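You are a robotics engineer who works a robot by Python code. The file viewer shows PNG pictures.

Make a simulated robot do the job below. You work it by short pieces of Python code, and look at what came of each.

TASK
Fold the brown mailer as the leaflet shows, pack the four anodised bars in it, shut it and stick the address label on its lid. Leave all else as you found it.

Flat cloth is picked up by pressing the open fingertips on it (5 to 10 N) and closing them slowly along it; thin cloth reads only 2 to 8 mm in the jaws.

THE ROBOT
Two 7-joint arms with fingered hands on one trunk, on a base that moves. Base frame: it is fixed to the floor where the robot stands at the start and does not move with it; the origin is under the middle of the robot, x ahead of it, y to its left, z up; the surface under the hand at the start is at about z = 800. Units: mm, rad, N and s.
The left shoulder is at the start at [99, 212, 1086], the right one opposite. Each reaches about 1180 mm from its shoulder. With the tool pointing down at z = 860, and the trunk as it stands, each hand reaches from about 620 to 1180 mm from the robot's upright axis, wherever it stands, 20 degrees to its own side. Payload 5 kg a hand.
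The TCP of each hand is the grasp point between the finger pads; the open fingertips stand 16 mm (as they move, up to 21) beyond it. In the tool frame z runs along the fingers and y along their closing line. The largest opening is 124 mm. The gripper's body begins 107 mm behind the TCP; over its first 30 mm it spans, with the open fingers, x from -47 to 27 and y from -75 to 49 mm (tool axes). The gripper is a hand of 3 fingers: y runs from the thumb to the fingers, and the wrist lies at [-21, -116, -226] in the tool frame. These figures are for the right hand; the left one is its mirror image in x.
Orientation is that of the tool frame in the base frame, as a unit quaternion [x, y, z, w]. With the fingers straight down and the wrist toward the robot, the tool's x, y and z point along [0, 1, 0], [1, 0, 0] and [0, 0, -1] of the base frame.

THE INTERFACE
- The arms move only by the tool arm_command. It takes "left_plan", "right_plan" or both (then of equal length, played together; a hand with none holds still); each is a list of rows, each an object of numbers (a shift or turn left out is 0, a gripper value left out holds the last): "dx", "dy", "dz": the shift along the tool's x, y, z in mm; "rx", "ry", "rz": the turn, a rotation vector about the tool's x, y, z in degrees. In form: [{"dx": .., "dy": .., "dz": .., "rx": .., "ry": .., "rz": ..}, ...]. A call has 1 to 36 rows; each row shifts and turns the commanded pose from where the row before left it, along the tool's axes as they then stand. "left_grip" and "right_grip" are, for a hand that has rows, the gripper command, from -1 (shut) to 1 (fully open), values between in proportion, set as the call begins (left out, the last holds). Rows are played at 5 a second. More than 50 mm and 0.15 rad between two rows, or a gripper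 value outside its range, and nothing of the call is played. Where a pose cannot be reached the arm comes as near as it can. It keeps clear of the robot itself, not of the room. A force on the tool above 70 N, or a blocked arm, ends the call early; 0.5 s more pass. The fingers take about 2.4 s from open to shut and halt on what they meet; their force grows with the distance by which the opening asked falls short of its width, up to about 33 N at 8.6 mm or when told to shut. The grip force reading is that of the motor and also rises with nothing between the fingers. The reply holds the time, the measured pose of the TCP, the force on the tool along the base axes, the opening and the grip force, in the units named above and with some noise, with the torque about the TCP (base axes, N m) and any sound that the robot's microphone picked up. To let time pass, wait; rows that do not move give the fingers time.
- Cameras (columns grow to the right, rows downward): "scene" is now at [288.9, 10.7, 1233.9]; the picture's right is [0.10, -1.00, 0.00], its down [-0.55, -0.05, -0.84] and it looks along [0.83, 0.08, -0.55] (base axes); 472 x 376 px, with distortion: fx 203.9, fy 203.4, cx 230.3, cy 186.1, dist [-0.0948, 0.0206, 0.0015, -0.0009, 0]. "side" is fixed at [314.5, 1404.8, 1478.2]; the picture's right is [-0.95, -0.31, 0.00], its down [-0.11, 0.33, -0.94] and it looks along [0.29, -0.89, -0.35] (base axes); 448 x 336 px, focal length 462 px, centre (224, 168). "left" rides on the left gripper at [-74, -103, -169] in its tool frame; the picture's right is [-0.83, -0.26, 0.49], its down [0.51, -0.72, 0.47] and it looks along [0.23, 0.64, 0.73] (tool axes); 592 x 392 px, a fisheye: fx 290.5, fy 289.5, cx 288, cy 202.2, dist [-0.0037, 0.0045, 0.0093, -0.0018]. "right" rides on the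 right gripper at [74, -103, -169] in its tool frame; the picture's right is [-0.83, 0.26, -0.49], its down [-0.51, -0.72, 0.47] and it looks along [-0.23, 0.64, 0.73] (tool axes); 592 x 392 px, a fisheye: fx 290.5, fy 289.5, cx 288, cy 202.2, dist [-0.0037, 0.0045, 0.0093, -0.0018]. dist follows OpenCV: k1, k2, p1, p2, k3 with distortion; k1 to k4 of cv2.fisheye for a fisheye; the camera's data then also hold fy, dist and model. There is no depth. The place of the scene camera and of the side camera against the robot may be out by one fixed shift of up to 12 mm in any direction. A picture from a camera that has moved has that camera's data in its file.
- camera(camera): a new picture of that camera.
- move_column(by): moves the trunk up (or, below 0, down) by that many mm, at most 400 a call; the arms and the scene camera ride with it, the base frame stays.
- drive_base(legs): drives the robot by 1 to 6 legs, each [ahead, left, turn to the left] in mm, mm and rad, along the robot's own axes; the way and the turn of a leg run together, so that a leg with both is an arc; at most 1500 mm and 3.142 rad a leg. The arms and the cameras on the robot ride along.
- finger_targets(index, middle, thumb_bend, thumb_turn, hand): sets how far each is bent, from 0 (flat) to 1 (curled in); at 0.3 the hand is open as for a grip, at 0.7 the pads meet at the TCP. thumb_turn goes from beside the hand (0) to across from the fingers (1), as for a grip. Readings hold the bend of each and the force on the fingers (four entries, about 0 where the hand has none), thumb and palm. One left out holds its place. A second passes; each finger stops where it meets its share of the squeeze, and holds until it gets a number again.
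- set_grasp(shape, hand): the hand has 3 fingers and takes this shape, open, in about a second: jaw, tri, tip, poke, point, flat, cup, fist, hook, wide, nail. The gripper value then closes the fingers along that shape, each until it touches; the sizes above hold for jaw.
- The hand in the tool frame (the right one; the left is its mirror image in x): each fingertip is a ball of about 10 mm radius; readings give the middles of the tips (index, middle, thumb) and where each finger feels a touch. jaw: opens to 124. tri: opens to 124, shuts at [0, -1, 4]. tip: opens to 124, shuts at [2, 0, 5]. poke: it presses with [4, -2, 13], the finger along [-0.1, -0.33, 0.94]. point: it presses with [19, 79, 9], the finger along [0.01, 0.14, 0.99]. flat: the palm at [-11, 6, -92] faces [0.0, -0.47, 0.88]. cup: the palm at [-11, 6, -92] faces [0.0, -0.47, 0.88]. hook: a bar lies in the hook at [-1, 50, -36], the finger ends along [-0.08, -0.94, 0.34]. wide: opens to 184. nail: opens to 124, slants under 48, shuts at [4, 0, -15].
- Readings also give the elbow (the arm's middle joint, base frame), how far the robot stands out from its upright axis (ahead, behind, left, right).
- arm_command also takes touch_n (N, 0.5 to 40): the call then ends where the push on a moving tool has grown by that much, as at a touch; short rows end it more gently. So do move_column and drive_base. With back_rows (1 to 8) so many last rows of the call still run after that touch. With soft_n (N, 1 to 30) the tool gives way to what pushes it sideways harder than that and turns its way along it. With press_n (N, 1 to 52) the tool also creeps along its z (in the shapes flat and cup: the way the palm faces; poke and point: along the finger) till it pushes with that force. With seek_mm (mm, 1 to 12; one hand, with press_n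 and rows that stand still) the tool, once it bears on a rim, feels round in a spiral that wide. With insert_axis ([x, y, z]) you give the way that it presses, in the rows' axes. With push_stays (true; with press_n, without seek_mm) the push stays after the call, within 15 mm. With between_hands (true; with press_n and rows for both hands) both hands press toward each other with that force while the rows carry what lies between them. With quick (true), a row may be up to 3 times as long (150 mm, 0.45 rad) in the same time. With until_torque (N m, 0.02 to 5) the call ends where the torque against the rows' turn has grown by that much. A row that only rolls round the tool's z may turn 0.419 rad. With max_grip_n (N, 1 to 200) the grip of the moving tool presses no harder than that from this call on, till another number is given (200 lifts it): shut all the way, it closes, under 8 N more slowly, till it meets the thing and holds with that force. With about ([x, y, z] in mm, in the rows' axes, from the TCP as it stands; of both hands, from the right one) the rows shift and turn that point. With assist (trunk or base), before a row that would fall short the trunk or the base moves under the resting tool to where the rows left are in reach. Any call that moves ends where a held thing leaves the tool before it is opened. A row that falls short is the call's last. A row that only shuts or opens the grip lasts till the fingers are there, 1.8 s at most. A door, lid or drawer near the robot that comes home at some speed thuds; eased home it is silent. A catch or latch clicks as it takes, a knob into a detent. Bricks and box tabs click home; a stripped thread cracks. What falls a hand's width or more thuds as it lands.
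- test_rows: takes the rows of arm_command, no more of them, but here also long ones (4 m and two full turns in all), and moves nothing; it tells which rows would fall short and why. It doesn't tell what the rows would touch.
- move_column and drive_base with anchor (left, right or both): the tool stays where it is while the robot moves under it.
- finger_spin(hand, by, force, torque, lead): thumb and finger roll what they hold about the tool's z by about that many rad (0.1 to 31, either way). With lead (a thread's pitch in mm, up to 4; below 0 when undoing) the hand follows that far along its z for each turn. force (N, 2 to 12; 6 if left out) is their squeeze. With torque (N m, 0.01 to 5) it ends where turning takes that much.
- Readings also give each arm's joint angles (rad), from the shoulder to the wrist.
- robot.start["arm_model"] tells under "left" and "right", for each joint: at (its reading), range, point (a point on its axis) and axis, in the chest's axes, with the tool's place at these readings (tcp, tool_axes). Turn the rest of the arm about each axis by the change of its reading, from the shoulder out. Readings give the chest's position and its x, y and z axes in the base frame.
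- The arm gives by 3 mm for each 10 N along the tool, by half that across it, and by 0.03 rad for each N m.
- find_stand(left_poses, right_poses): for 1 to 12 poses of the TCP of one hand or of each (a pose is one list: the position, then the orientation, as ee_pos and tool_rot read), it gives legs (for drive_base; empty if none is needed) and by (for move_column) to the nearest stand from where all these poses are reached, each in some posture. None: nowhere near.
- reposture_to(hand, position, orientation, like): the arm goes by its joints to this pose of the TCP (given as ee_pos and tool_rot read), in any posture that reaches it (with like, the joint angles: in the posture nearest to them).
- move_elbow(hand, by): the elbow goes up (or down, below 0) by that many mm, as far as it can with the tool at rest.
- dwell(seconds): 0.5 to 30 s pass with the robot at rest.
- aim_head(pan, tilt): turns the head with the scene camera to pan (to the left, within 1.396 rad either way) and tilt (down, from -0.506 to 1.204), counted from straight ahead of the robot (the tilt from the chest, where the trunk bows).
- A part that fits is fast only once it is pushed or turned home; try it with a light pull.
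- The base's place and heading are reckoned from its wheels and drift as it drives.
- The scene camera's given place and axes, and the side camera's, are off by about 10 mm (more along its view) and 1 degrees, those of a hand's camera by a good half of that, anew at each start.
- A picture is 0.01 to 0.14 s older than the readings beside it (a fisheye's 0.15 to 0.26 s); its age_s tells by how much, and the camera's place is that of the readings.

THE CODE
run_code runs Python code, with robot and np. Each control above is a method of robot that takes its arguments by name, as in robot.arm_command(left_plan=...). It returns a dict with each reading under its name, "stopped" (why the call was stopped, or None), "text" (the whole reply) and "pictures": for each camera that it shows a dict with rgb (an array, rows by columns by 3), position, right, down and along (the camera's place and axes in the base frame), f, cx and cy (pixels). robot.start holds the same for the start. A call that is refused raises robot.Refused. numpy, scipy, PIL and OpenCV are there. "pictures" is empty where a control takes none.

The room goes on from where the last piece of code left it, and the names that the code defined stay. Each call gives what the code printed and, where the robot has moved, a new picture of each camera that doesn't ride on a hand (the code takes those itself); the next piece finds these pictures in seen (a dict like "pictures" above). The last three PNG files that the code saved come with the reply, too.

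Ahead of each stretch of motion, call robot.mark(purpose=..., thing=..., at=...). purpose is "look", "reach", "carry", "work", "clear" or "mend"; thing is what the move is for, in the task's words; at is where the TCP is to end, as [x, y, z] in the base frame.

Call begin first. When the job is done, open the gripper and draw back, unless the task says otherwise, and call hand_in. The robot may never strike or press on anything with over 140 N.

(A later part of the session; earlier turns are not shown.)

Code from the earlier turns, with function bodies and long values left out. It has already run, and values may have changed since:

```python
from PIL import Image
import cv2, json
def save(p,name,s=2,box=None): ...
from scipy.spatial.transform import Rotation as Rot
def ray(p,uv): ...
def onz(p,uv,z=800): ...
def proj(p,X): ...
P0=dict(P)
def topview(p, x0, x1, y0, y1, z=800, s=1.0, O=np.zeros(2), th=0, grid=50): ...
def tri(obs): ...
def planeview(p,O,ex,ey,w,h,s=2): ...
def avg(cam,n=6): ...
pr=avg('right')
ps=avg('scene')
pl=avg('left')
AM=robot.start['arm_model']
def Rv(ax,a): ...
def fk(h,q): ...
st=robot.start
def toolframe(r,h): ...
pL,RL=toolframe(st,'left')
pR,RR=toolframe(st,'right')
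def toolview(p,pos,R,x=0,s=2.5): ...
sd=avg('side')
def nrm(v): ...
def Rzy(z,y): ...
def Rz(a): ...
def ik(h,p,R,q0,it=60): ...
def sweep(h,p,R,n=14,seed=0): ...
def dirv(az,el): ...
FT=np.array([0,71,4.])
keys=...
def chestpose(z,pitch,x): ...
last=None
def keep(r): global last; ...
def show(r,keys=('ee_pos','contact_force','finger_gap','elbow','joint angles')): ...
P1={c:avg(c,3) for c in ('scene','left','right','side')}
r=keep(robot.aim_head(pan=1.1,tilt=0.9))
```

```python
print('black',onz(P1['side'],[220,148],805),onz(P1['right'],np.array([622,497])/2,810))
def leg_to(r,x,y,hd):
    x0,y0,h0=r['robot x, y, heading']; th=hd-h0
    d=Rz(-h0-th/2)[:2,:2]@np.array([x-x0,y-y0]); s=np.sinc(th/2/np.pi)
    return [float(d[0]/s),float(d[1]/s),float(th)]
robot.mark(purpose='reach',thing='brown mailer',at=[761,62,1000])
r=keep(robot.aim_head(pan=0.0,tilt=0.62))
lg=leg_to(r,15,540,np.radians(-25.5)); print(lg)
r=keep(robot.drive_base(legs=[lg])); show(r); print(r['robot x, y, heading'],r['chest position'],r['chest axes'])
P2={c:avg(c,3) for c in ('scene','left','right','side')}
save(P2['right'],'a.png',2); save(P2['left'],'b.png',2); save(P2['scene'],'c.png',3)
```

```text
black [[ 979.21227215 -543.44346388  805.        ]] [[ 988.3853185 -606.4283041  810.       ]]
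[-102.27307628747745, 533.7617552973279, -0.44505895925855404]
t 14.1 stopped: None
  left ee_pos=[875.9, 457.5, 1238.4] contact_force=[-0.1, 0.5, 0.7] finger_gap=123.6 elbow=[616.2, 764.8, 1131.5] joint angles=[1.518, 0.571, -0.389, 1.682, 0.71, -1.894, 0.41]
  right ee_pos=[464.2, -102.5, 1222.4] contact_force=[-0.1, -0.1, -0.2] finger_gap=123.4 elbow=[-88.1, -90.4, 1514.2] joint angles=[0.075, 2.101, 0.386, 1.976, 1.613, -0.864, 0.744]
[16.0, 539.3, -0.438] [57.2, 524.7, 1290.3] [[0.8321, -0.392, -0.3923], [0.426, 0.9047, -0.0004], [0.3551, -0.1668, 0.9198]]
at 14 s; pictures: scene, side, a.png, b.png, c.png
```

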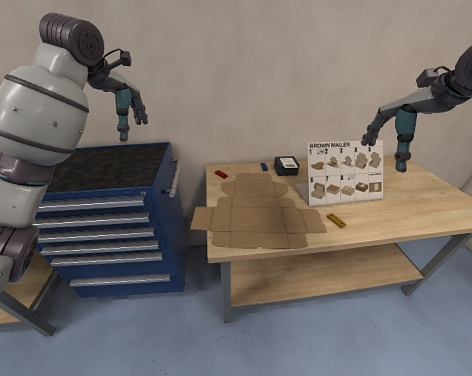

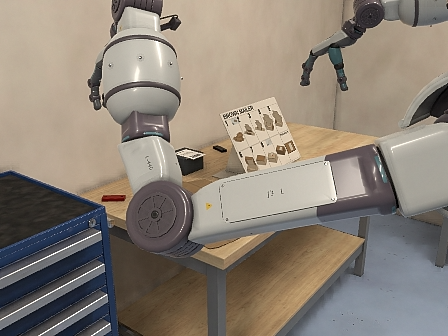

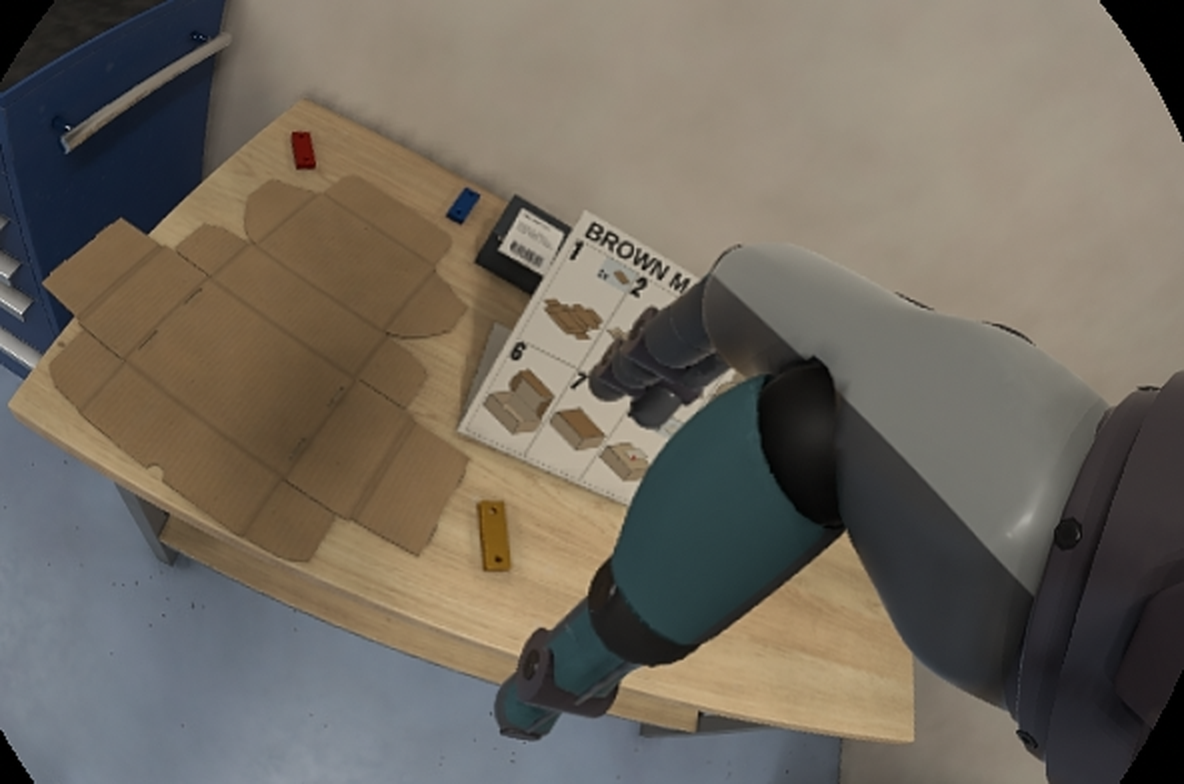

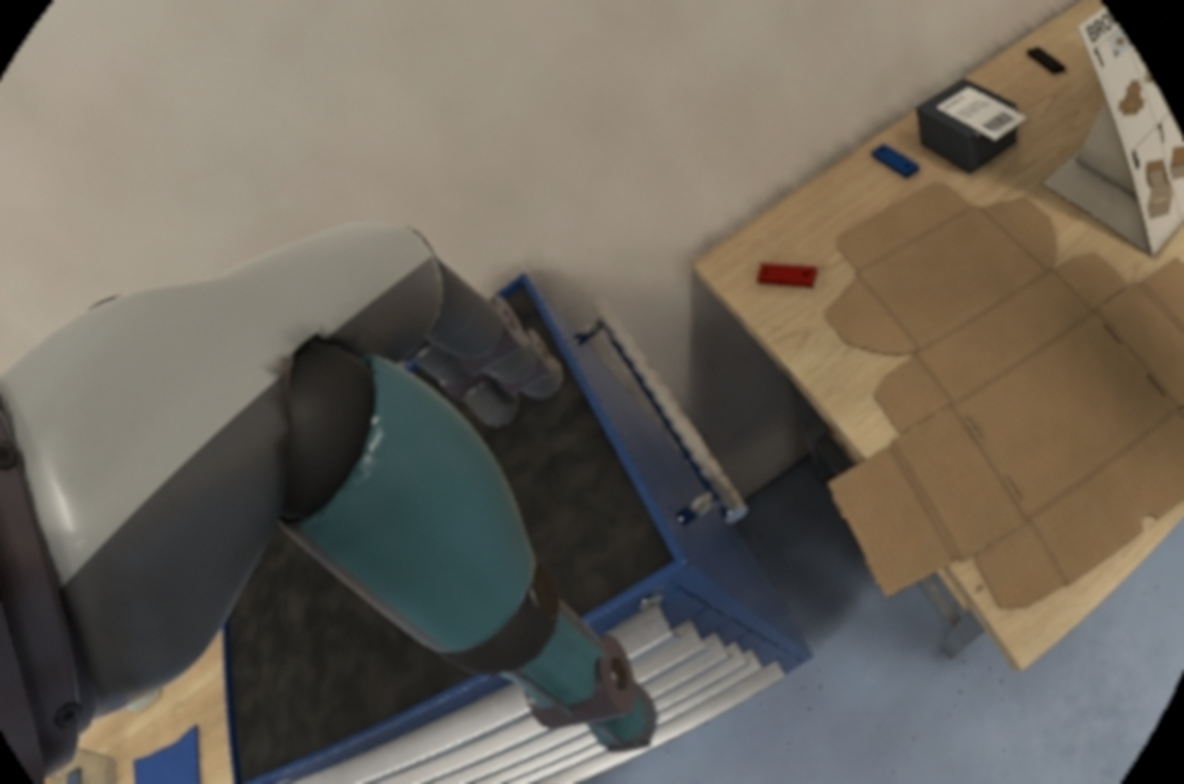

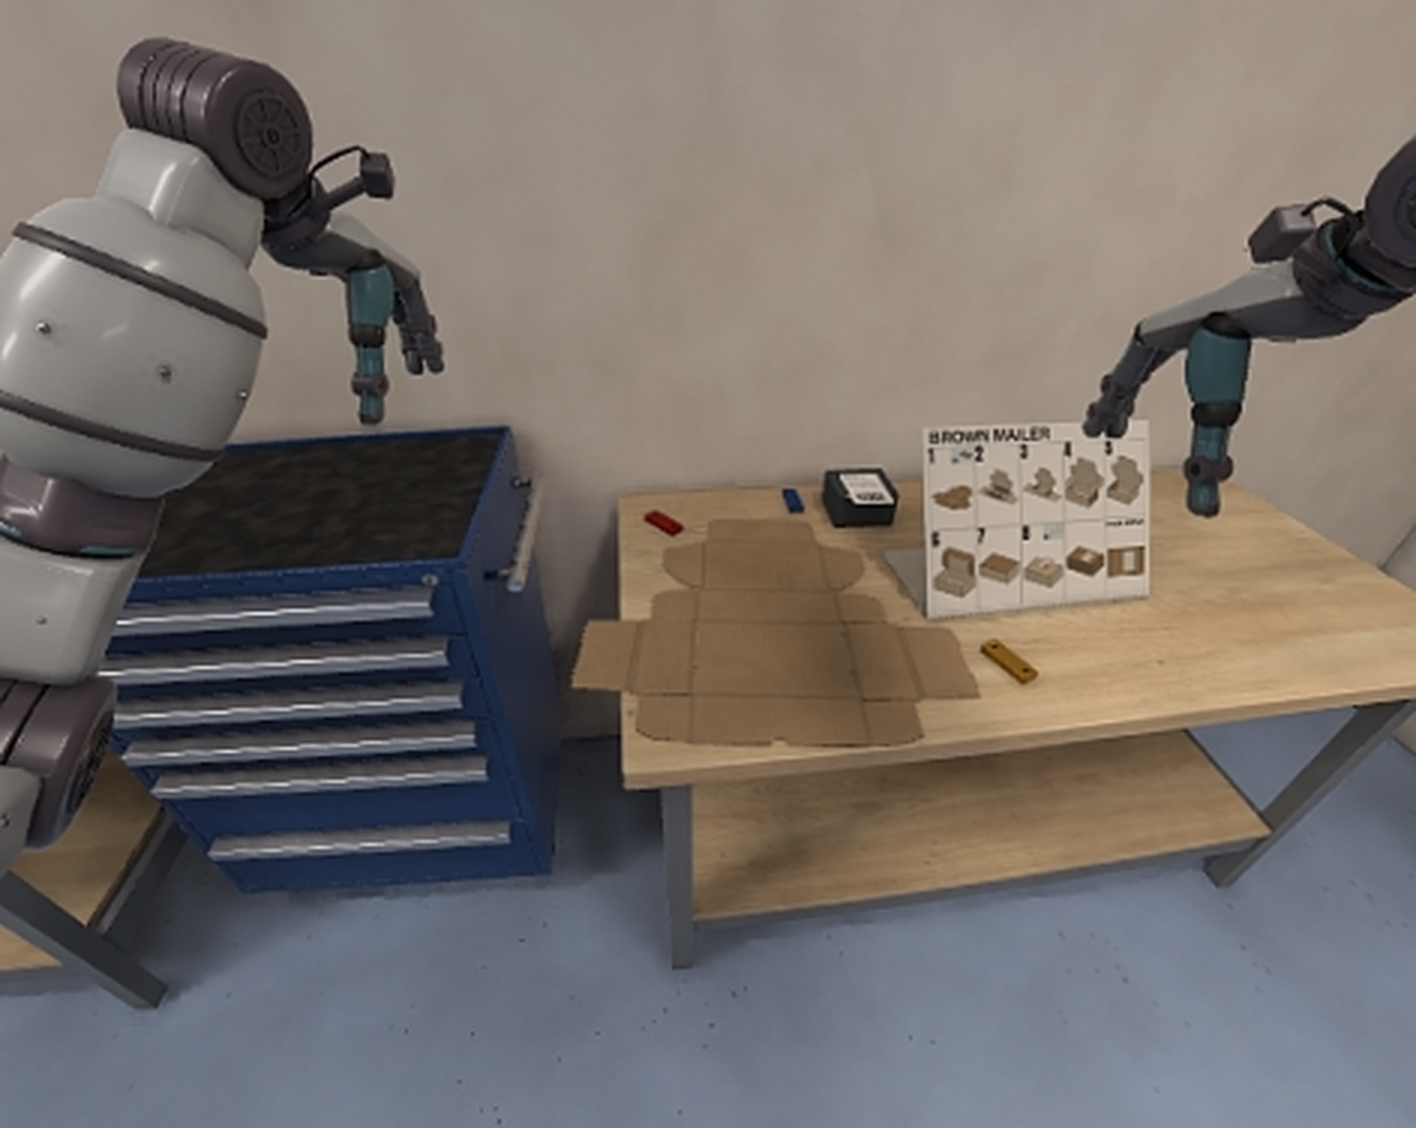

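```python
from scipy.optimize import least_squares
CAL={c:np.zeros(6) for c in ('scene','left','right','side')}
def corr(p,cam,c=None):
    c=CAL[cam] if c is None else c
    R=np.array([p['right'],p['down'],p['along']],float).T
    U,_,Vt=np.linalg.svd(R); R=U@Vt
    q=dict(p); q['position']=np.array(p['position'],float)+R@c[:3]
    R2=R@Rot.from_rotvec(c[3:]).as_matrix(); q['right'],q['down'],q['along']=R2.T
    return q
views=[('right',P2['right'],1),('left',P2['left'],1),('scene',P2['scene'],1),('left',pl,0),('right',pr,0),('scene',P0['scene'],0),('scene',ps,0),('left',P1['left'],0),('right',P1['right'],0),('scene',P1['scene'],0)]
feat=[(77.5,118.5),(77.5,-118.5),(-77.5,118.5),(-77.5,-118.5),(72,287),(-72,287),(72,-287),(-72,-287),(159,107),(159,-107),(308,107),(308,-107),(-155,0),(78,195),(-78,195),(78,-195),(-78,-195),(-159,115),(-159,-115),(280,181),(280,-181),(378,95),(378,-95),(148,180),(148,-180),(-148,180),(-148,-180)]
th=np.radians(-27.4); O=np.array([761,62.])
def b2w(uv,O,th,z=802):
    uv=np.array(uv,float).reshape(-1,2); return np.c_[O+uv@Rz(th)[:2,:2].T,np.full(len(uv),z)]
def gray(im): 
    g=cv2.cvtColor(im,cv2.COLOR_RGB2GRAY).astype(np.float32); g=cv2.GaussianBlur(g,(0,0),1.8); return g-cv2.GaussianBlur(g,(0,0),9)
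tops=[topview(p,-230,450,-350,350,z=802,s=1,O=O,th=th,grid=0) for _,p,_ in views]
G=[gray(t) for t in tops]
obs=[]
for i,(c,p,k) in enumerate(views):
    line=[]
    for j,(u,v) in enumerate(feat):
        r0=int(round(450-u)); c0=int(round(350-v)); w=24; m=20
        if tops[i][r0-w-8:r0+w+8,c0-w-8:c0+w+8].max(axis=2).min()<8: continue
        T=G[0][r0-w:r0+w+1,c0-w:c0+w+1]; I=G[i][r0-w-m:r0+w+m+1,c0-w-m:c0+w+m+1]
        M=cv2.matchTemplate(I,T,cv2.TM_CCOEFF_NORMED); _,mx,_,(x,y)=cv2.minMaxLoc(M)
        if mx<0.72 or min(x,y)<1 or max(x,y)>2*m-1: continue
        dx=0.5*(M[y,x-1]-M[y,x+1])/(M[y,x-1]-2*M[y,x]+M[y,x+1]); dy=0.5*(M[y-1,x]-M[y+1,x])/(M[y-1,x]-2*M[y,x]+M[y+1,x])
        uu=450-(r0+y-m+dy); vv=350-(c0+x-m+dx)
        obs.append((i,j,proj(p,b2w([uu,vv],O,th))[0])); line.append((round(uu-u),round(vv-v)))
    print(i,c,len(line),line)
cams=['left','right','scene']
def unpack(x): return {c:x[6*i:6*i+6] for i,c in enumerate(cams)},x[18],x[19:22],x[22:].reshape(-1,2)
def res(x):
    C,z,dr,F=unpack(x); W=b2w(F,O,th,z); out=[]
    W0=W.copy(); W0[:,:2]=(W[:,:2]-O)@Rz(dr[2])[:2,:2].T+O+dr[:2]
    for i,(c,p,k) in enumerate(views):
        oo=[o for o in obs if o[0]==i]
        if not oo: continue
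        e=proj(corr(p,c,C[c]),(W if k else W0)[[o[1] for o in oo]])-np.array([o[2] for o in oo]); out.append(e.ravel()/0.4)
    for c in cams:
        s=2 if c=='scene' else 1
        out.append(C[c][:3]/(3.5*s)); out.append(C[c][3:]/(0.007*s))
    out.append([(z-802)/5]); out.append(dr/[15,15,0.02]); out.append(((F-np.array(feat))/100).ravel())
    return np.concatenate(out)
x0=np.r_[np.zeros(18),802,0,0,0,np.array(feat).ravel()]
so=least_squares(res,x0,loss='soft_l1',x_scale=np.r_[np.tile([1,1,1,.002,.002,.002],3),1,1,1,.002,np.ones(2*len(feat))])
C,z,dr,F=unpack(so.x); print({c:np.round(np.r_[C[c][:3],np.degrees(C[c][3:])],2) for c in cams},z,dr,np.median(np.abs(so.fun))*0.4)
cov=np.linalg.inv(so.jac.T@so.jac); print(np.round(np.sqrt(np.diag(cov))[:24],4))
CAL.update(C)
Image.fromarray(topview(corr(P2['right'],'right'),-230,420,-320,320,z=z,s=2,O=O,th=th,grid=50)).save('a.png')
Image.fromarray(topview(corr(P2['left'],'left'),-230,420,-320,320,z=z,s=2,O=O,th=th,grid=50)).save('b.png')
```

```text
0 right 27 [(0, 0), (1, 0), (-1, 0), (-1, 0), (0, 0), (0, 0), (0, 0), (0, 0), (0, 0), (0, 0), (0, 0), (0, 0), (0, 0), (0, 0), (0, 0), (0, 0), (0, 0), (0, 0), (0, 0), (0, 0), (0, 0), (0, 0), (0, 0), (0, 0), (0, 0), (0, 0), (0, 0)]
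1 left 18 [(-10, 2), (-9, 3), (-12, 2), (-11, 3), (-12, 2), (-11, 4), (-10, 6), (-9, 6), (-9, 6), (-11, 4), (-8, 5), (-11, 3), (-11, 6), (-8, 6), (-10, 5), (-9, 6), (-12, 5), (-8, 5)]
2 scene 23 [(1, -1), (-4, -1), (-3, -1), (-4, 0), (-5, 0), (0, -3), (-2, -3), (-5, 1), (-2, 1), (-5, 2), (-5, 0), (-5, 4), (0, -1), (-2, -3), (-6, 1), (-5, 1), (-3, 1), (0, 0), (-3, -1), (0, 2), (-5, 1), (0, 1), (-4, -2)]
3 left 14 [(-9, -1), (-12, -2), (-10, 1), (-10, -1), (-8, -2), (-9, 1), (-9, -1), (-10, 0), (-11, 2), (-9, 0), (-8, -1), (-9, 0), (-9, 0), (-10, 0)]
4 right 13 [(-2, 0), (-1, 0), (-2, 3), (0, -3), (-1, -1), (-2, 0), (-3, 1), (-2, 1), (0, -3), (-2, 1), (-3, 0), (-2, 1), (-1, -2)]
5 scene 27 [(-6, 3), (-3, 2), (-8, 2), (-6, 2), (-7, 4), (-9, 3), (-2, -1), (-5, -1), (-6, 3), (-4, 3), (-6, 4), (-3, 2), (-8, 2), (-7, 3), (-8, 2), (-3, 0), (-5, 0), (-8, 2), (-7, 1), (-7, 4), (-2, 1), (-6, 4), (-2, 2), (-7, 4), (-3, 1), (-7, 1), (-7, 0)]
6 scene 21 [(-4, -2), (-1, -1), (-5, -2), (-2, -1), (0, -3), (-2, -4), (-5, -1), (-2, -1), (-5, -1), (-2, -2), (-5, -2), (-5, -2), (-1, -3), (-2, -4), (-6, -2), (-1, -2), (-6, -1), (-3, -2), (-5, -2), (-1, -2), (-3, -4)]
7 left 17 [(-6, -2), (-12, 0), (-9, -2), (-9, 4), (-7, 1), (-6, 0), (-6, 4), (-4, 1), (-9, 1), (-9, 3), (-10, 4), (-6, 4), (-4, -1), (-5, 3), (-4, 1), (-8, 3), (-5, -1)]
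8 right 17 [(-1, 6), (1, 4), (0, 4), (-1, 10), (2, 1), (3, 0), (1, 5), (2, 5), (1, 7), (2, 4), (0, 8), (2, 2), (2, 2), (2, 8), (2, 6), (1, 8), (2, 3)]
9 scene 25 [(-4, -2), (-1, -2), (-6, -3), (-4, -2), (-6, -2), (-1, -4), (-2, -4), (-4, -2), (-1, -3), (-5, -1), (-2, -2), (-5, -3), (-5, -2), (-6, -3), (-2, -3), (-3, -4), (-6, -3), (-4, -6), (-5, -2), (-1, -2), (-4, -1), (-1, -2), (-5, -2), (-2, -3), (-4, -4)]
{'left': array([-1.19,  1.07,  7.79,  0.09,  0.72, -0.19]), 'right': array([ 4.02,  0.44, -6.45, -0.59, -0.1 , -0.54]), 'scene': array([ 4.87,  4.81, -2.01, -0.08, -0.06,  0.19])} 796.4338485260886 [ 1.75840957e+00 -2.66787741e-02 -8.89671123e-04] 0.14399018526924579
[2.1701e+00 2.4114e+00 2.9122e+00 2.4000e-03 2.4000e-03 2.6000e-03
 2.2809e+00 2.1764e+00 2.8751e+00 2.4000e-03 2.1000e-03 2.6000e-03
 1.1928e+00 3.0100e+00 1.9552e+00 1.2000e-03 2.6000e-03 2.1000e-03
 3.5953e+00 1.6355e+00 9.8010e-01 1.1000e-03 1.7340e+00 2.7210e+00]
at 14 s; pictures: a.png, b.png
```

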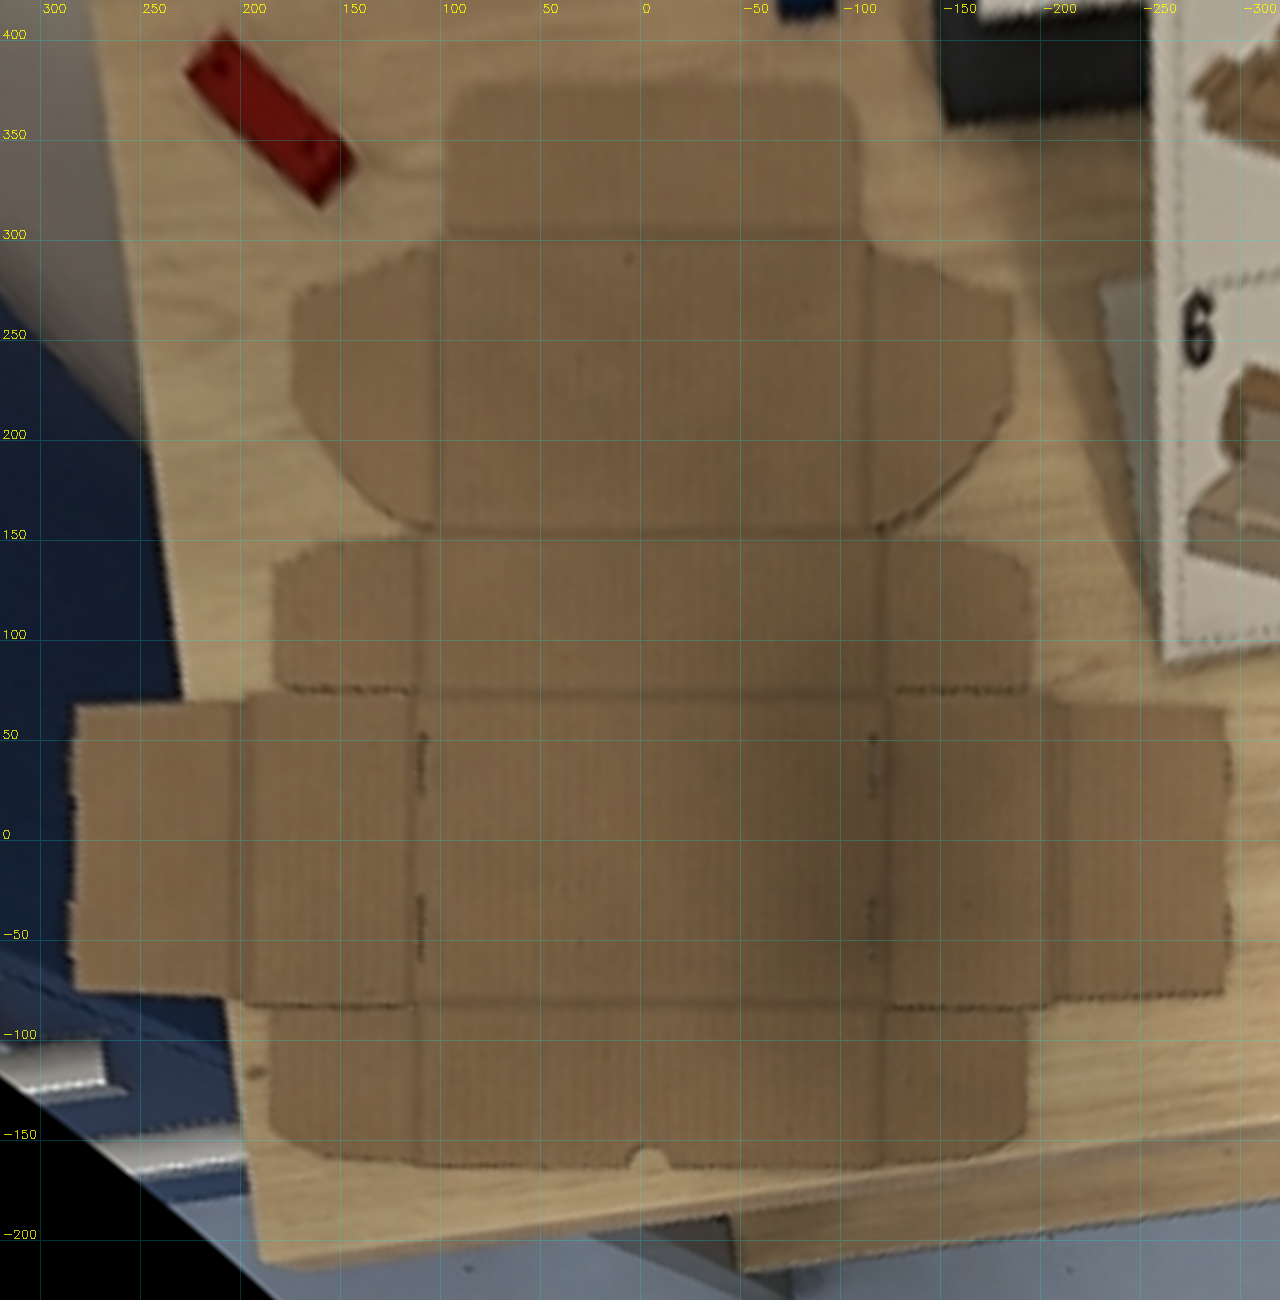

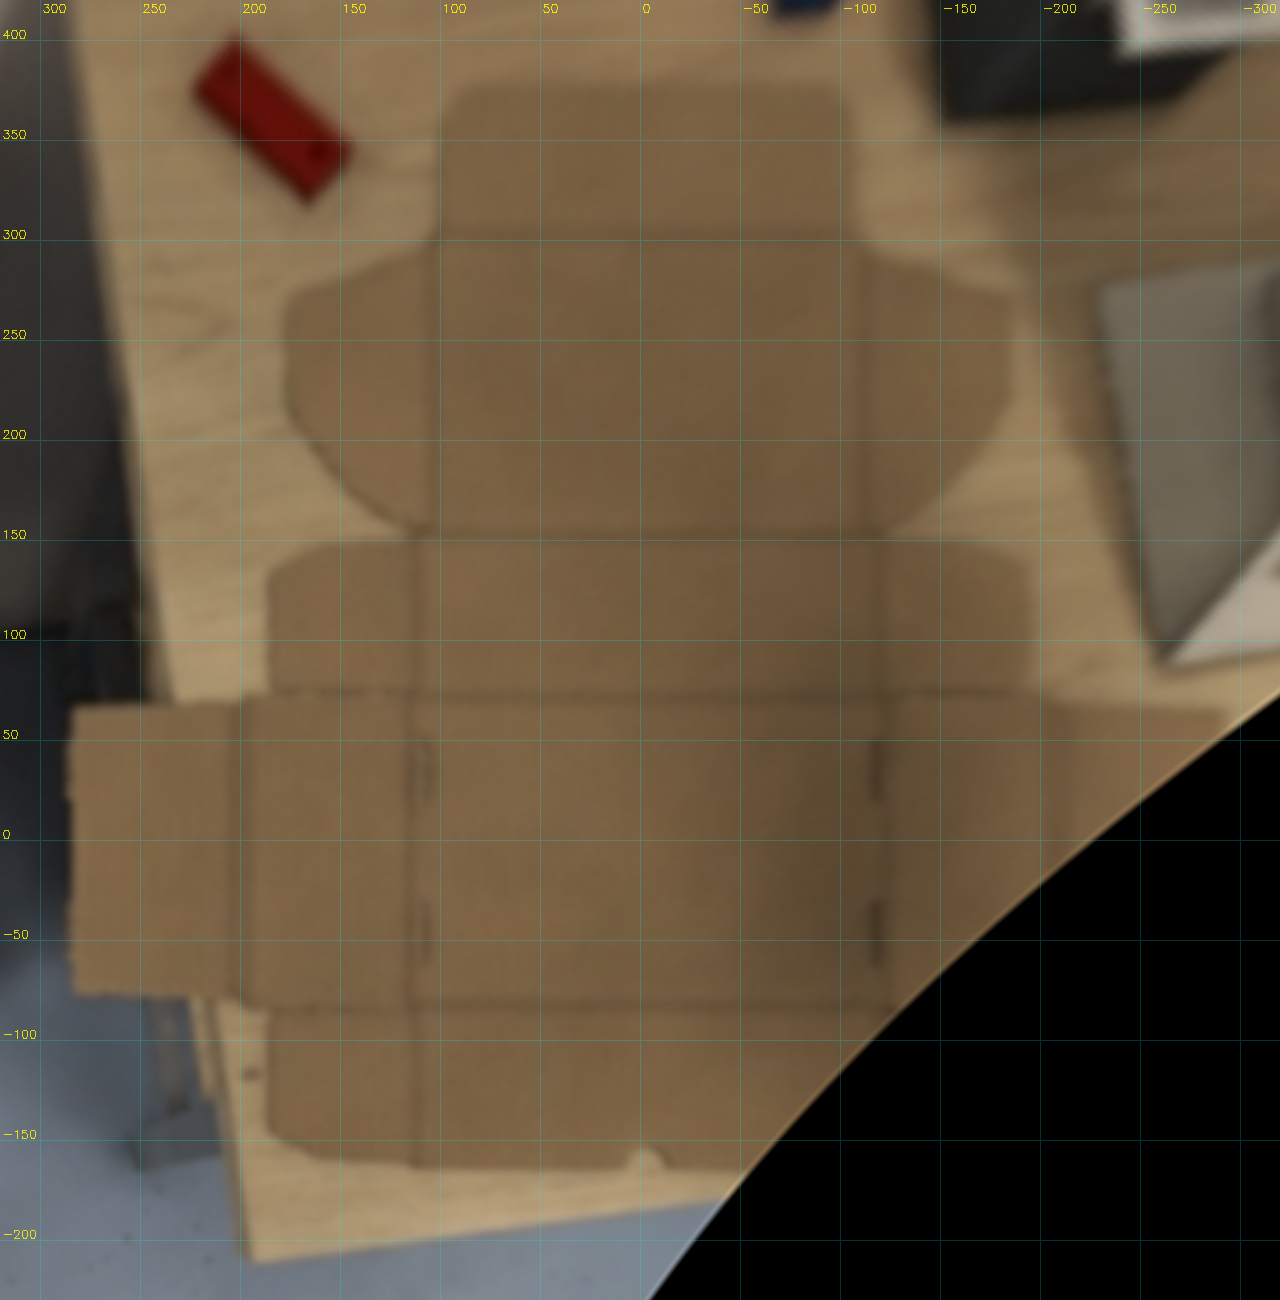

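```python
from scipy.spatial.transform import Slerp, RotationSpline
from scipy.interpolate import PchipInterpolator, CubicSpline
ZT=796.0
class Fr:
    def __init__(s,x,y,deg,z=None): s.x,s.y,s.deg=x,y,deg; s.z=z
    @property
    def R(s): return Rz(np.radians(s.deg))
    @property
    def o(s): return np.array([s.x,s.y,ZT if s.z is None else s.z])
    def w(s,X): return np.array(X,float)@s.R.T+s.o
    def l(s,X): return (np.array(X,float)-s.o)@s.R
    def __repr__(s): return f'Fr({s.x:.1f},{s.y:.1f},{s.deg:.2f})'
F0=Fr(761,62,-27.4)
c=F0.w([-4.5,-3.5,0]); B=Fr(c[0],c[1],-27.55)
c=F0.w([-210,191,0]); T=Fr(c[0],c[1],-19.75)
print(B,T,T.l(B.o))
def sub(F,u,v,d):
    c=F.w([u,v,0]); return Fr(c[0],c[1],F.deg+d)
# ---- mailer model: panels as polygons, by fold angles (deg)
HU,HV,HW=77.5,118.5,81.5
def hinge(p,ax,deg):
    M=np.eye(4); R=Rv(ax,np.radians(deg)); p=np.array(p,float); M[:3,:3]=R; M[:3,3]=p-R@p; return M
def box_model(A):
    g=lambda k:A.get(k,0); zc=1.5; Pn={}
    def add(n,M,poly): 
        X=np.c_[np.array(poly,float),np.full(len(poly),zc)]; Pn[n]=X@M[:3,:3].T+M[:3,3]
    I=np.eye(4); add('floor',I,[(-HU,-HV),(HU,-HV),(HU,HV),(-HU,HV)])
    Mf=hinge([-HU,0,zc],[0,1,0],g('front')); Mb=hinge([HU,0,zc],[0,-1,0],g('back'))
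    add('front',Mf,[(-HU,-115.5),(-159,-115.5),(-159,115.5),(-HU,115.5)]); add('back',Mb,[(HU,-115.5),(159,-115.5),(159,115.5),(HU,115.5)])
    Ml=Mb@hinge([159,0,zc],[0,-1,0],g('lid')); add('lid',Ml,[(159,-108),(307,-108),(307,108),(159,108)])
    add('tuck',Ml@hinge([307,0,zc],[0,-1,0],g('tuck')),[(307,-104),(365,-104),(383,-88),(383,88),(365,104),(307,104)])
    for s,n in ((1,'L'),(-1,'R')):
        add('earF'+n,Mf@hinge([0,s*115.5,zc],[s,0,0],g('earF'+n)),[(-80.5,s*115.5),(-80.5,s*189),(-141,s*189),(-154,s*165),(-157,s*115.5)])
        add('earB'+n,Mb@hinge([0,s*115.5,zc],[s,0,0],g('earB'+n)),[(80.5,s*115.5),(80.5,s*189),(141,s*189),(154,s*165),(157,s*115.5)])
        add('dust'+n,Ml@hinge([0,s*108,zc],[s,0,0],g('dust'+n)),[(160,s*108),(166,s*127),(188,s*156),(220,s*180),(278,s*180),(303,s*108)])
        Mo=hinge([0,s*HV,zc],[s,0,0],g('out'+n)); add('out'+n,Mo,[(-79,s*HV),(-79,s*200),(79,s*200),(79,s*HV)])
        Ms=Mo@hinge([0,s*200,zc],[s,0,0],g('in'+n)/2); Mi=Ms@hinge([0,s*208,zc],[s,0,0],g('in'+n)/2)
        add('strip'+n,Ms,[(-75,s*200),(-75,s*208),(75,s*208),(75,s*200)]); add('in'+n,Mi,[(-74,s*208),(-71.5,s*287),(71.5,s*287),(74,s*208)])
    return Pn
def poly_dist(X,Pg):
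    n=nrm(np.cross(Pg[1]-Pg[0],Pg[2]-Pg[1])); d=(X-Pg[0])@n; ins=np.ones(len(X),bool); best=np.full(len(X),1e9)
    for a,b in zip(Pg,np.roll(Pg,-1,0)):
        e=b-a; ins&=(np.cross(e,X-a)@n)>=0
        t=np.clip((X-a)@e/(e@e),0,1); best=np.minimum(best,np.linalg.norm(X-a-t[:,None]*e,axis=1))
    return np.where(ins,np.abs(d),best)-1.5
# ---- hand model (spheres), g: 1 open .. 0 shut
def hand_sph(h,g=1.0):
    L=lambda a,b:np.array(b,float)*(1-g)+np.array(a,float)*g
    out=[];nm=[]
    def chain(n,pts):
        for a,b in zip(pts[:-1],pts[1:]):
            a=np.array(a,float);b=np.array(b,float); k=max(1,int(np.linalg.norm(a[:3]-b[:3])/8))
            for t in np.arange(k)/k: out.append(a+(b-a)*t); nm.append(n)
        out.append(np.array(pts[-1],float)); nm.append(n+'_tip' if n in('idx','mid','thb') else n)
    for n,x0,x1 in (('idx',14,8.5),('mid',-18,-16)):
        chain(n,[(x0,45,-92,13),np.r_[(x0+x1)/2,L((78,-45),(42,-38)),13],np.r_[x1,L((80,-14),(24,-10)),11.5],np.r_[x1,L((71,4.5),(10,5)),10]])
    chain('thb',[(5,-35,-120,22),np.r_[2,L((-55,-62),(-35,-58)),16],np.r_[0,L((-65,-25),(-25,-20)),13],np.r_[0,L((-72,2),(-11,4)),10]])
    for x in (-21,-3,15): chain('palm',[(x,-55,-143,17),(x,40,-94,15)])
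    chain('wrist',[(-21,-70,-165,34),(-21,-116,-226,58)]); chain('cam',[(20,-85,-175,14),(79,-115,-183,27)])
    out=np.array(out)
    if h=='left': out[:,0]*=-1
    return out,np.array(nm)
def boxdist(X,lo,hi): 
    d=np.maximum(np.array(lo)-X,X-np.array(hi)); return np.linalg.norm(np.maximum(d,0),axis=1)+np.minimum(d.max(1),0)
LEAF=np.array([[232,-485,5],[232,-910,5],[387,-910,265],[387,-485,265]],float)
def room_dist(W):
    X=T.l(W)
    return {'bench':np.minimum(boxdist(X,[0,-1450,-35],[700,0,0]),boxdist(X,[25,-1450,-900],[700,-25,-35])),'cart':np.minimum(boxdist(X,[205,205,-900],[720,900,170]),boxdist(X,[272,140,62],[680,215,94])),'leaflet':poly_dist(X,LEAF),'wall':715-X[:,0],'disp':boxdist(X,[480,-545,0],[640,-415,75])}
def chest(r=None):
    r=r or last; return np.array(r['chest position'],float),np.array(r['chest axes'],float).T
def arm_sph(h,q):
    cp,cR=chest(); pts=fk(h,q)[2]@cR.T+cp; w,e,s=pts[5],pts[3],pts[1]; d=nrm(pts[4]-w)
    o=[np.r_[w+d*t,r] for t,r in ((50,50),(110,68),(160,78),(210,78),(260,62),(320,50),(380,50))]+[np.r_[e,72]]+[np.r_[e+(s-e)*t,55] for t in (.2,.4,.6)]
    return np.array(o)
def place(h,p,R,g):
    S_,nm=hand_sph(h,g); return np.c_[S_[:,:3]@R.T+p,S_[:,3]],nm
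def clear(h,p,R,g=1,A=None,q=None,other=None,lim=25,F=None):
    S_,nm=place(h,p,R,g); F=F or B
    if q is not None:
        a=arm_sph(h,q); S_=np.vstack([S_,a]); nm=np.r_[nm,['arm']*len(a)]
    D=room_dist(S_[:,:3])
    if A is not None:
        X=F.l(S_[:,:3]); D.update({k:poly_dist(X,Pg) for k,Pg in box_model(A).items()})
    if other is not None: D['other']=(np.linalg.norm(S_[:,None,:3]-other[None,:,:3],axis=2)-other[None,:,3]).min(1)
    o=[]
    for k,d in D.items():
        d=d-S_[:,3]; i=d.argmin()
        if d[i]<lim: o.append(f'{k}:{nm[i]}:{d[i]:.0f}')
    return o
def cur(h): return toolframe(last,h)
def path(h,way,start=None,ease=True):
    """way: list of (rows, point, R, toolpoint); smooth path of TCP poses, one per row"""
    p0,R0=start or cur(h); tp=np.array(way[0][3] if len(way[0])>3 else [0,0,0],float)
    ts=np.r_[0,np.cumsum([w[0] for w in way])]
    Rs=[R0]; Ps=[p0+R0@tp]
    for w in way:
        R=Rs[-1] if w[2] is None else w[2]; t2=np.array(w[3] if len(w)>3 else tp,float)
        Rs.append(R); Ps.append(np.array(w[1],float)-R@t2+R@tp)
    t=np.arange(1,ts[-1]+1,dtype=float)
    def interp(Y):
        Y=np.array(Y)
        if ease: return PchipInterpolator(np.r_[-1e-0,ts,ts[-1]+1],np.vstack([Y[0],Y,Y[-1]]))(t)
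        return np.array([np.interp(t,ts,Y[:,i]) for i in range(Y.shape[1])]).T
    Pp=interp(Ps)@np.eye(3)
    cum=np.r_[0,np.cumsum([Rot.from_matrix(a.T@b).magnitude()+1e-7 for a,b in zip(Rs[:-1],Rs[1:])])]
    s=np.clip(interp(cum[:,None])[:,0],0,cum[-1]); RR_=Slerp(cum,Rot.from_matrix(np.array(Rs)))(s).as_matrix()
    return [(p-R@tp,R) for p,R in zip(Pp,RR_)]
def rows(h,poses,start=None):
    p0,R0=start or cur(h); out=[]
    for p,R in poses:
        d=R0.T@(p-p0); w=np.degrees(Rot.from_matrix(R0.T@R).as_rotvec())
        out.append(dict(zip(('dx','dy','dz','rx','ry','rz'),[round(float(x),3) for x in np.r_[d,w]]))); p0,R0=p,R
    return out
def rowmax(rw): return round(max(np.linalg.norm([r['dx'],r['dy'],r['dz']]) for r in rw),1),round(max(np.radians(np.linalg.norm([r['rx'],r['ry'],r['rz']])) for r in rw),3)
def qpath(h,poses,q=None):
    cp,cR=chest(); q=np.array(last[h+'_joint angles']) if q is None else q; o=[]
    for p,R in poses:
        q,e=ik(h,cR.T@(p-cp),cR.T@R,q); o.append((q,e))
    return o
def check(h,poses,g=1,A=None,other=None,lim=25,step=1,F=None,q=None,start=None):
    print(h,len(poses),'rows, max',rowmax(rows(h,poses,start)))
    qs=qpath(h,poses,q); L_=np.array(AM[h]['range'])
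    for i,((p,R),(q,e)) in enumerate(zip(poses,qs)):
        if i%step and i!=len(poses)-1: continue
        o=clear(h,p,R,g[i] if hasattr(g,'__len__') else g,A[i] if isinstance(A,list) else A,q,other[i] if isinstance(other,list) else other,lim,F)
        mg=np.minimum(q-L_[:,0],L_[:,1]-q)
        if o or e>1 or mg.min()<0.1: print('  ',i,o,'IK!' if e>1 else '',f'j{mg.argmin()+1} near limit' if mg.min()<0.1 else '')
    print('   q end',np.round(qs[-1][0],2),'elbow',np.round(T.l(arm_sph(h,qs[-1][0])[7,:3])))
    return qs[-1][0]
def go(left=None,right=None,quiet=False,**kw):
    a={}; n=max(len(left or []),len(right or []))
    for h,ps_ in (('left',left),('right',right)):
        if ps_: a[h+'_plan']=rows(h,list(ps_)+[ps_[-1]]*(n-len(ps_)))
    r=keep(robot.arm_command(**a,**kw))
    if not quiet: rep(r)
    return r
def rep(r):
    print('t',r['time_s'],'stopped:',r['stopped'])
    for h in ('left','right'):
        p,R=toolframe(r,h); tips=np.array(r[h+'_fingertips'])@R.T+p
        print(' ',h,'tcp(B)',np.round(B.l(p),1),'tips',np.round(B.l(tips)).astype(int).tolist(),'F',np.round(np.array(r[h+'_contact_force'])@B.R,1),'ff',r[h+'_finger forces'],'gap',r[h+'_finger_gap'],'q',np.round(r[h+'_joint angles'],2).tolist())
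    std=('ee_pos','tool_rot','contact_force','ft_torque','finger_gap','gripper_force','shape','bend','finger forces','fingertips','joint angles','elbow')
    for l in r['text'].split('\n'):
        k=l.split(':')[0]
        if k in ['time_s','trunk travel left (down, up)','robot x, y, heading','stands out','chest position','chest axes','head pan, tilt'] or k.split('_',1)[-1] in std: continue
        print('  >',l)
def test(left=None,right=None):
    a={}; n=max(len(left or []),len(right or []))
    for h,ps_ in (('left',left),('right',right)):
        if ps_: a[h+'_plan']=rows(h,list(ps_)+[ps_[-1]]*(n-len(ps_)))
    print('test:',robot.test_rows(**a)['text'][:600])
def pic(c,n=2): return corr(avg(c,n),c)
def overlay(p,name,A=None,F=None,s=2,hands=(),box=None,pts=None,gain=1.0):
    im=cv2.resize(np.clip(p['rgb']*gain,0,255).astype(np.uint8),None,fx=s,fy=s,interpolation=cv2.INTER_CUBIC); F=F or B
    px=lambda X:((proj(p,X)+0.5)*s-0.5)
    if A is not None:
        for k,Pg in box_model(A).items():
            for a,b in zip(Pg,np.roll(Pg,-1,0)):
                q=px(F.w(np.linspace(a,b,max(2,int(np.linalg.norm(a-b)/6)))))
                for x,y in q:
                    if abs(x)<5000 and abs(y)<5000: cv2.circle(im,(int(round(x)),int(round(y))),1,(0,255,255),-1)
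    for h in hands:
        pp,R=cur(h); tips=np.array(last[h+'_fingertips'])@R.T+pp
        for X in tips:
            x,y=px(X)[0]; rr=10/np.linalg.norm(X-p['position'])*p['f']*s; cv2.circle(im,(int(x),int(y)),int(rr),(255,255,0),1)
    if pts is not None:
        for x,y in px(pts): cv2.drawMarker(im,(int(round(x)),int(round(y))),(255,0,255),cv2.MARKER_CROSS,9,1)
    if box: im=im[int(box[1]*s):int(box[3]*s),int(box[0]*s):int(box[2]*s)]
    Image.fromarray(im).save(name)
overlay(corr(P2['right'],'right'),'a.png',{},hands=['right'],s=2.5)
overlay(corr(P2['left'],'left'),'b.png',{},hands=['left'],s=2.5)
print('cart',T.l(tri([(corr(P2['left'],'left'),np.array([685,562])/2),(corr(P2['scene'],'scene'),np.array([463,558])/3)])[0]))
print('handle',T.l(tri([(corr(P2['left'],'left'),np.array([736,516])/2),(corr(P2['right'],'right'),np.array([66,148])/2),(corr(P1['right'],'right'),np.array([43,97])/2)])[0]))
```

```text
Fr(755.4,61.0,-27.55) Fr(662.5,328.2,-19.75) [ 177.77889774 -220.12533593    0.        ]
cart [231.65093478 203.56314037 170.81695716]
handle [286.30356443 155.05431659  76.48064596]
at 14 s; pictures: a.png, b.png
```

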